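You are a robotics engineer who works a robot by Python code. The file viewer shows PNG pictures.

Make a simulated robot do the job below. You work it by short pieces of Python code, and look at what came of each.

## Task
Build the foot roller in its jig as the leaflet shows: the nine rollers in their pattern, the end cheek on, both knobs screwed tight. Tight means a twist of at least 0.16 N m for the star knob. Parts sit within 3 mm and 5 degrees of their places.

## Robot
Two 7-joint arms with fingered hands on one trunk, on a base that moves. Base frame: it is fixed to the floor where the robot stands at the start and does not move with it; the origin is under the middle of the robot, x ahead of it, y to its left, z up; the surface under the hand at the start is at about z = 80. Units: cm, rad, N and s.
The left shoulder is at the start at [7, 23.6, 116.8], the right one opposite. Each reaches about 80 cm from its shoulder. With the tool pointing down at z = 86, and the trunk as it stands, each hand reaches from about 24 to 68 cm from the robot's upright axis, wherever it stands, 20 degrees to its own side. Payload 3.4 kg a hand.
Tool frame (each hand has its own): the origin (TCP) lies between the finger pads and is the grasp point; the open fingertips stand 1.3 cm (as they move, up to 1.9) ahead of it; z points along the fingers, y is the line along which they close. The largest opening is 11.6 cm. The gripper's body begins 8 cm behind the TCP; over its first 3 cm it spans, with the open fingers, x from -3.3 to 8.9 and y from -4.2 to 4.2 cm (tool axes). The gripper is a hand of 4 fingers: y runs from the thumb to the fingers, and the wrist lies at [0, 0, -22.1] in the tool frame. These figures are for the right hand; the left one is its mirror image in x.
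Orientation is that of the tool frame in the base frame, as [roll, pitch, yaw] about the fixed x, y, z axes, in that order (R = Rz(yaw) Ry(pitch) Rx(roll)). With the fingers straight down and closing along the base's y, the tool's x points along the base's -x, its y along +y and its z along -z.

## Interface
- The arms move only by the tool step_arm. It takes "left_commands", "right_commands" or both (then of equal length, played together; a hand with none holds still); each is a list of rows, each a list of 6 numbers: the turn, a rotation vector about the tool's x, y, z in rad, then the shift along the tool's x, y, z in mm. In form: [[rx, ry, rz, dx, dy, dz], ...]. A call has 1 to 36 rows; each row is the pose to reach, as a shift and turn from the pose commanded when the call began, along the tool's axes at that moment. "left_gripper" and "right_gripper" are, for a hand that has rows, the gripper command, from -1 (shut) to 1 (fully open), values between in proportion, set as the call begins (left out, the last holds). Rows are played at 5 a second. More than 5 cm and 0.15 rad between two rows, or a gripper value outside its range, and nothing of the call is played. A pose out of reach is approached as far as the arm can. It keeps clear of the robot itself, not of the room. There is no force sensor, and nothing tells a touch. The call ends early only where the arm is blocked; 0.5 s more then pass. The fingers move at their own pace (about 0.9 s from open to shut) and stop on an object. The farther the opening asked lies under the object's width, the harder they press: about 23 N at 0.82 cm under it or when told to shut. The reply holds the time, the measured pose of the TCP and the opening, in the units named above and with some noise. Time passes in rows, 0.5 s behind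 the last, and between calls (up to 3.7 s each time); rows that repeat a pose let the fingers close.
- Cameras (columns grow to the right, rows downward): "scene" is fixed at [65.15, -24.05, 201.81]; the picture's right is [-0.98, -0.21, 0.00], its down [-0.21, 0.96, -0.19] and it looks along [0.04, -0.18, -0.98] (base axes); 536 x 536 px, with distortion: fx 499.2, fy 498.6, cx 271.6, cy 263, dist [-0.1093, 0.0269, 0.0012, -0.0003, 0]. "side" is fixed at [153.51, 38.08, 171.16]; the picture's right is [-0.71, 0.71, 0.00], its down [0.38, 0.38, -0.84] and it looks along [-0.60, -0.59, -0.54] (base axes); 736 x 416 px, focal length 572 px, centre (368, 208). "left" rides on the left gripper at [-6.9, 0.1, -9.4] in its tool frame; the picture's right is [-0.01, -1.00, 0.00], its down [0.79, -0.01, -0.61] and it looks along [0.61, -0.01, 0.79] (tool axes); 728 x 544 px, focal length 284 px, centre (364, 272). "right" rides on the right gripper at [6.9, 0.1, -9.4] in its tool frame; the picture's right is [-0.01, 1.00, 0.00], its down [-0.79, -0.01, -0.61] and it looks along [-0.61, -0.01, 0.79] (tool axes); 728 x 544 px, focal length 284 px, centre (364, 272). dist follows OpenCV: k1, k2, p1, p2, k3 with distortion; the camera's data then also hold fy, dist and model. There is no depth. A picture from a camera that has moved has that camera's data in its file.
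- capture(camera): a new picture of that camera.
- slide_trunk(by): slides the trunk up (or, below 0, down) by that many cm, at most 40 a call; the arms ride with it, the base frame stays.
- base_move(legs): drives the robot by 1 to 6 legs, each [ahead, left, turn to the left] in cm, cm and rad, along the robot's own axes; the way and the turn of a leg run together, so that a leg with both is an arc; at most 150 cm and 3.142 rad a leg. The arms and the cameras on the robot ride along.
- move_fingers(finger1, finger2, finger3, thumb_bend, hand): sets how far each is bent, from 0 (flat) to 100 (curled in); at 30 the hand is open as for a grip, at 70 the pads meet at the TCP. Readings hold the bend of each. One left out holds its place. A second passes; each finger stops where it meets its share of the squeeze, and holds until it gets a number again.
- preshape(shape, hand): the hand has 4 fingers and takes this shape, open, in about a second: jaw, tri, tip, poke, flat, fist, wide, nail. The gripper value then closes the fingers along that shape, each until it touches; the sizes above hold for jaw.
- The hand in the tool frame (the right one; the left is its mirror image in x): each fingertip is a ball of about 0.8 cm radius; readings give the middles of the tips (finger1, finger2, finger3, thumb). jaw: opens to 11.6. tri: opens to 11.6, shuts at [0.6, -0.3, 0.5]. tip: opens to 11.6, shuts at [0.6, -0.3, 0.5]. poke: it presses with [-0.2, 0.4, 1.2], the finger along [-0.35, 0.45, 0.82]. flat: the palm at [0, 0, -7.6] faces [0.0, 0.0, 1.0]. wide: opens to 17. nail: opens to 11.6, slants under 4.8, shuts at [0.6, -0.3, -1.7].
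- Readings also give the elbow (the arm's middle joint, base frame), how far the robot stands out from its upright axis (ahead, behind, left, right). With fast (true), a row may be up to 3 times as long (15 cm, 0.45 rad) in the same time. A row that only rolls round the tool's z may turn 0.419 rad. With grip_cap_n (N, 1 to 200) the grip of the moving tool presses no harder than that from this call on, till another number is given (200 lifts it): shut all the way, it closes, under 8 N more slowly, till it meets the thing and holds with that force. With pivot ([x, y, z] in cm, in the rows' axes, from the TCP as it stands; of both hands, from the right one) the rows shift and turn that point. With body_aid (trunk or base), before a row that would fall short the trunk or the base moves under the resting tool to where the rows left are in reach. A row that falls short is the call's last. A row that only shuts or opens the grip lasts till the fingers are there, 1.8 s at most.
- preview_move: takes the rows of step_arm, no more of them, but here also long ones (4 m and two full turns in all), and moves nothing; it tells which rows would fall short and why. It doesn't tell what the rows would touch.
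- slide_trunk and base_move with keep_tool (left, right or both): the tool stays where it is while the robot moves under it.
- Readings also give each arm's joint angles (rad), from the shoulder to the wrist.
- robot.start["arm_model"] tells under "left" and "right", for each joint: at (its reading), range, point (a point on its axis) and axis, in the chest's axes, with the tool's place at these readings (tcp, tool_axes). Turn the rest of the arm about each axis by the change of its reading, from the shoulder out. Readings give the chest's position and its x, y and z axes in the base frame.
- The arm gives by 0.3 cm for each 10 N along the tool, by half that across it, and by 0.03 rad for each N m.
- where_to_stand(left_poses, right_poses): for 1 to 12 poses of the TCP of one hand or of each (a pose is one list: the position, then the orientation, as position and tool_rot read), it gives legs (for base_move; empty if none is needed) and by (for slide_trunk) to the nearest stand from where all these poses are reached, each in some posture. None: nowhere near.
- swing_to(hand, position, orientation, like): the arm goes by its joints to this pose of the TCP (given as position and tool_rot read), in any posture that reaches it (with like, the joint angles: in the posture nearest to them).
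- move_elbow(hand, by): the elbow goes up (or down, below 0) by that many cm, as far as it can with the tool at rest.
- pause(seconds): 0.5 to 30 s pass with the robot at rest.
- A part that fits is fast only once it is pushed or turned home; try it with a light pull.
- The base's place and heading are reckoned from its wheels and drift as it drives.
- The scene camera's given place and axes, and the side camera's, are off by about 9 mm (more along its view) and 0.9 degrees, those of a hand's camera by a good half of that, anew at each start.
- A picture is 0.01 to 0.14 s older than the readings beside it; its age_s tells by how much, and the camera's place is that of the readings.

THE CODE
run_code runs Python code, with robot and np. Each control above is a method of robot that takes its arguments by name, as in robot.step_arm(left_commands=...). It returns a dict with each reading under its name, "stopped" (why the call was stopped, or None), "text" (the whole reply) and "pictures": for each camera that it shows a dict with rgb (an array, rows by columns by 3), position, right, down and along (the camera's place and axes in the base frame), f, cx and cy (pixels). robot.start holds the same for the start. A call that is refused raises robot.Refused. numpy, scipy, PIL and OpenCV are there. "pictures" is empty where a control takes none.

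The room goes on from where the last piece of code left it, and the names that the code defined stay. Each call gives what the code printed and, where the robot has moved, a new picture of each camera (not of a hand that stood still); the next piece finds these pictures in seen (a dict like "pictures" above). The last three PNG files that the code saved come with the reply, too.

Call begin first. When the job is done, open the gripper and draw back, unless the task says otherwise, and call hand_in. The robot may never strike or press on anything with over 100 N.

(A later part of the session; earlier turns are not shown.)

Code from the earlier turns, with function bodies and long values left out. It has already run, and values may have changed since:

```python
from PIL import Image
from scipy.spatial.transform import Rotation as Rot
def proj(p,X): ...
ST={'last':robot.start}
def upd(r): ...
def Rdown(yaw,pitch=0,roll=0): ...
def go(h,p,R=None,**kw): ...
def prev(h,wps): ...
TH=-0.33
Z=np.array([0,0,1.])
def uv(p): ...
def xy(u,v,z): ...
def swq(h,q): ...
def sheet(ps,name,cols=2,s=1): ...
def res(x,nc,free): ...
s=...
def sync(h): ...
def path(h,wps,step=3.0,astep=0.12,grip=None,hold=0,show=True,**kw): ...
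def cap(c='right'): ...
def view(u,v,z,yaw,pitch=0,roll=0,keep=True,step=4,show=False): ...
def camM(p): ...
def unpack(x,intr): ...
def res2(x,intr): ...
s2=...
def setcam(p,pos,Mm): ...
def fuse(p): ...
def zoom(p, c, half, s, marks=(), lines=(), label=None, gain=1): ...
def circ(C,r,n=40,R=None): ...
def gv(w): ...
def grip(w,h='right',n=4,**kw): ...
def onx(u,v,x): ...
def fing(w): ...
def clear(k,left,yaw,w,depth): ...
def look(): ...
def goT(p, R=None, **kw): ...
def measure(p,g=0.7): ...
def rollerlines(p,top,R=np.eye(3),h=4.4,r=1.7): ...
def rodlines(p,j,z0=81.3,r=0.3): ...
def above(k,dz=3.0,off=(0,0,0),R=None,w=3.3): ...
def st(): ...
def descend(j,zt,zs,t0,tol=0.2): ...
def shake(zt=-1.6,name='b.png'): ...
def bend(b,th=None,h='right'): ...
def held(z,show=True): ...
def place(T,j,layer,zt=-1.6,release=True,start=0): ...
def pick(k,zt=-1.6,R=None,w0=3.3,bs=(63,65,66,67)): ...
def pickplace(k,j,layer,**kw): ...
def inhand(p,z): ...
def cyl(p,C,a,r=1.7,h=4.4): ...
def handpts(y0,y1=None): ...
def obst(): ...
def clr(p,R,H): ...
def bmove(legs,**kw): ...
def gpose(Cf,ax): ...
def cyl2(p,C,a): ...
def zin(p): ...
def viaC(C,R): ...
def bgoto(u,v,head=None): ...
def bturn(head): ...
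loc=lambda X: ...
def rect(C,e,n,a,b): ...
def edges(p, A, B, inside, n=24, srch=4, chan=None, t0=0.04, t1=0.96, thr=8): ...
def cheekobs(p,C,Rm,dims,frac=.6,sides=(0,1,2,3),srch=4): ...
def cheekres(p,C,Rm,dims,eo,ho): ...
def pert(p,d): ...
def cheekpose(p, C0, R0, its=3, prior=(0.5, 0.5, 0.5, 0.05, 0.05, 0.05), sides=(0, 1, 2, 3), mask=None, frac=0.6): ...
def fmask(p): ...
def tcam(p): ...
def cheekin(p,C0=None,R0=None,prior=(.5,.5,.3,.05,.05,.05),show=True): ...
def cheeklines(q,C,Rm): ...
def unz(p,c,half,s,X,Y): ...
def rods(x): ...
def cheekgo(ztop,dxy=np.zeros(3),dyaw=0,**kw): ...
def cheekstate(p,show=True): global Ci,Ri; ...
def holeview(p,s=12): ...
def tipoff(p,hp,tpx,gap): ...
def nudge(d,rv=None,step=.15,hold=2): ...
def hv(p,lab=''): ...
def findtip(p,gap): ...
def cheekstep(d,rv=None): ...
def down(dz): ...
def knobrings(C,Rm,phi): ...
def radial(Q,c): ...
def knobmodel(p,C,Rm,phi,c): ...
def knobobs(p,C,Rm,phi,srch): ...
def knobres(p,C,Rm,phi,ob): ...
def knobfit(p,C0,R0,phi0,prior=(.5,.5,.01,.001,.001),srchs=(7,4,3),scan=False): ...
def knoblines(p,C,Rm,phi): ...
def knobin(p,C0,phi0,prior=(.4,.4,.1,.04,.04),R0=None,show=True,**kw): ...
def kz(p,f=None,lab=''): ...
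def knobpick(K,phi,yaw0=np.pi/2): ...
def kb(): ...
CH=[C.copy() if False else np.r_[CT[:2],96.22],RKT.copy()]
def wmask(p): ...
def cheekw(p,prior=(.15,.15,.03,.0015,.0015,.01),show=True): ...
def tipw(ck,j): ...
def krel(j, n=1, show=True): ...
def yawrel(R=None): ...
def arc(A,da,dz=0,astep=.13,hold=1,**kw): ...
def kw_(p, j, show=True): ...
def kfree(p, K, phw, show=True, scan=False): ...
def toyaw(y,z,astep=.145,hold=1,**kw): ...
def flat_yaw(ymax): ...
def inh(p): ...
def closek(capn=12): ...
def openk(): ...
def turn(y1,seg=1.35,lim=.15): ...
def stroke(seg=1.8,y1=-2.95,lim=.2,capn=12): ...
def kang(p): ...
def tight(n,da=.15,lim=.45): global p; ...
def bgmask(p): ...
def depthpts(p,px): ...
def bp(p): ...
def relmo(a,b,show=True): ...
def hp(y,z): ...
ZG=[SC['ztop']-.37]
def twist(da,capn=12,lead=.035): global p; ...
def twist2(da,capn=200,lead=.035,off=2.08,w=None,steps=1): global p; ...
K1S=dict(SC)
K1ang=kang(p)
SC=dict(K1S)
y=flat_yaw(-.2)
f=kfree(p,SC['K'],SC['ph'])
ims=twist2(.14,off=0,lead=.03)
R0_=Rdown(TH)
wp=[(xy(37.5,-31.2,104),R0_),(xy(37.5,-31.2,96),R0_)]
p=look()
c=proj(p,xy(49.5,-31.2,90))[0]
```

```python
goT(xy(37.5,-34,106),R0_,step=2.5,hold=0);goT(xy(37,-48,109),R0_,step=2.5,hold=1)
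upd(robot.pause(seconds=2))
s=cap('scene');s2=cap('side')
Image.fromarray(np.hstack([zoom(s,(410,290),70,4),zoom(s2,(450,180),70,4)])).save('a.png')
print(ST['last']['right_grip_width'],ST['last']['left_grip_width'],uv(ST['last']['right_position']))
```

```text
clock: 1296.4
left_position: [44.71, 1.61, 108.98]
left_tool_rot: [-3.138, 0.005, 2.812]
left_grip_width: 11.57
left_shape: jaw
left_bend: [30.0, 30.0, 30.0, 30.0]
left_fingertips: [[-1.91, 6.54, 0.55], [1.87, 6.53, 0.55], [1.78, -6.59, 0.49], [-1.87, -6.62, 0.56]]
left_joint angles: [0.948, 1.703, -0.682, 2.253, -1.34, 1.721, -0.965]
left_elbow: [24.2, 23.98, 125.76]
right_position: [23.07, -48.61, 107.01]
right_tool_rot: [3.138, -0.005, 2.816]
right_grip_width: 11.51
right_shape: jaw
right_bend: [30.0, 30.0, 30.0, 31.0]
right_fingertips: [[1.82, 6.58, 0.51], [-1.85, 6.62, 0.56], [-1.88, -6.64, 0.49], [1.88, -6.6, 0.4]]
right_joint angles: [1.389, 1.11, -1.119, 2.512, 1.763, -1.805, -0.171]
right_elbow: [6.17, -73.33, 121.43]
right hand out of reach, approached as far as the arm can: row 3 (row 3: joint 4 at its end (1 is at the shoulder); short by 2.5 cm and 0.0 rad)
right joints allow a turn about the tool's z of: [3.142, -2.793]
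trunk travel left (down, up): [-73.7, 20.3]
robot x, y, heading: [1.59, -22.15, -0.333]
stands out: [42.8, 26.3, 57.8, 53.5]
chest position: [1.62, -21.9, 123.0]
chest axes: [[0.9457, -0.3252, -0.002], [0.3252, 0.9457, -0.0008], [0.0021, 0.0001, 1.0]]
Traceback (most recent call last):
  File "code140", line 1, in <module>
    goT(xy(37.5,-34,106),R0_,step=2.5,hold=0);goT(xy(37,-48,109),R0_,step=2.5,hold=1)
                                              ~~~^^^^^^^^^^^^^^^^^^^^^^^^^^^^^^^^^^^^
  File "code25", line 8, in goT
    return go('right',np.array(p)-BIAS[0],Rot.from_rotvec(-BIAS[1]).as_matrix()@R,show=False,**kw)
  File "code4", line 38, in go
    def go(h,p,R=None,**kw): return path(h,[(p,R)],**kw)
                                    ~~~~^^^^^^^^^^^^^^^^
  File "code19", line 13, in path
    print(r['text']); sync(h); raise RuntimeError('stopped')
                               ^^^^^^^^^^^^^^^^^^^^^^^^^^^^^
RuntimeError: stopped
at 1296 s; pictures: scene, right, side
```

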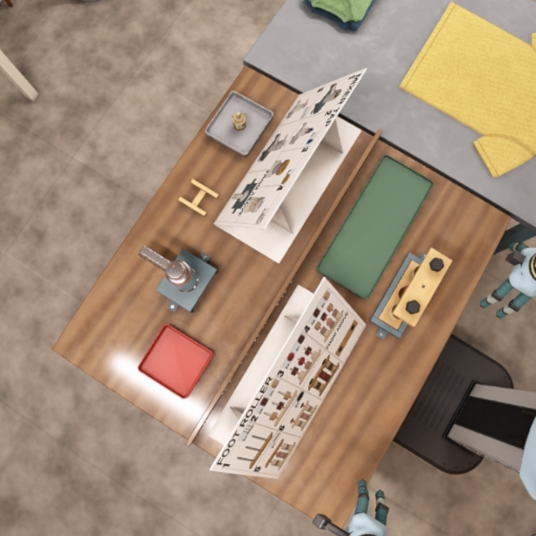

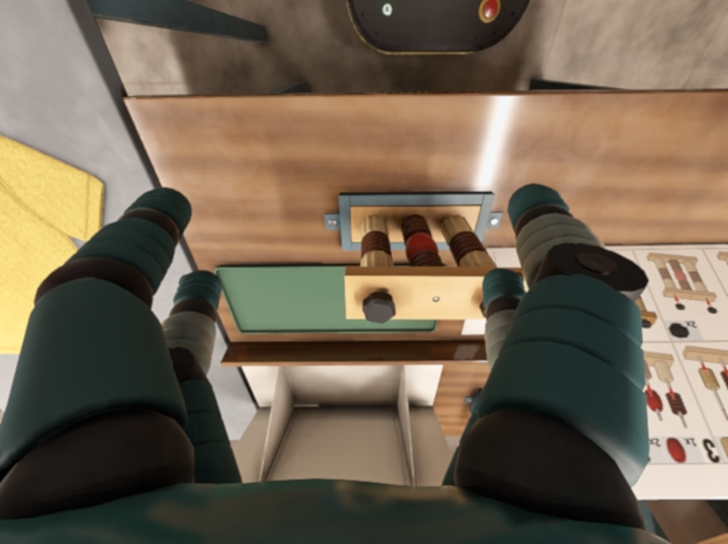

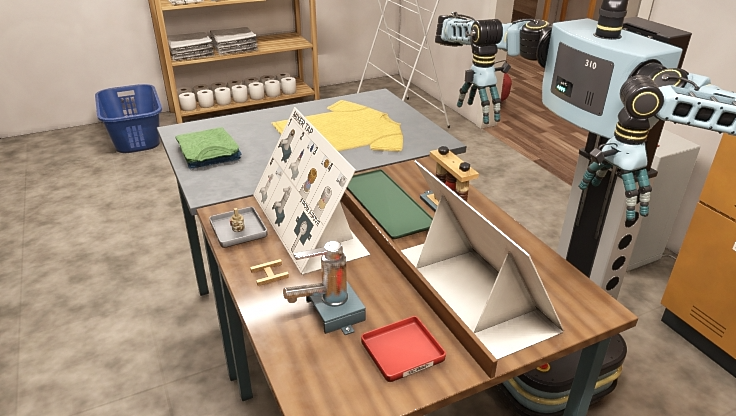

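Request:
hand_in()

```text
Handed in.
```

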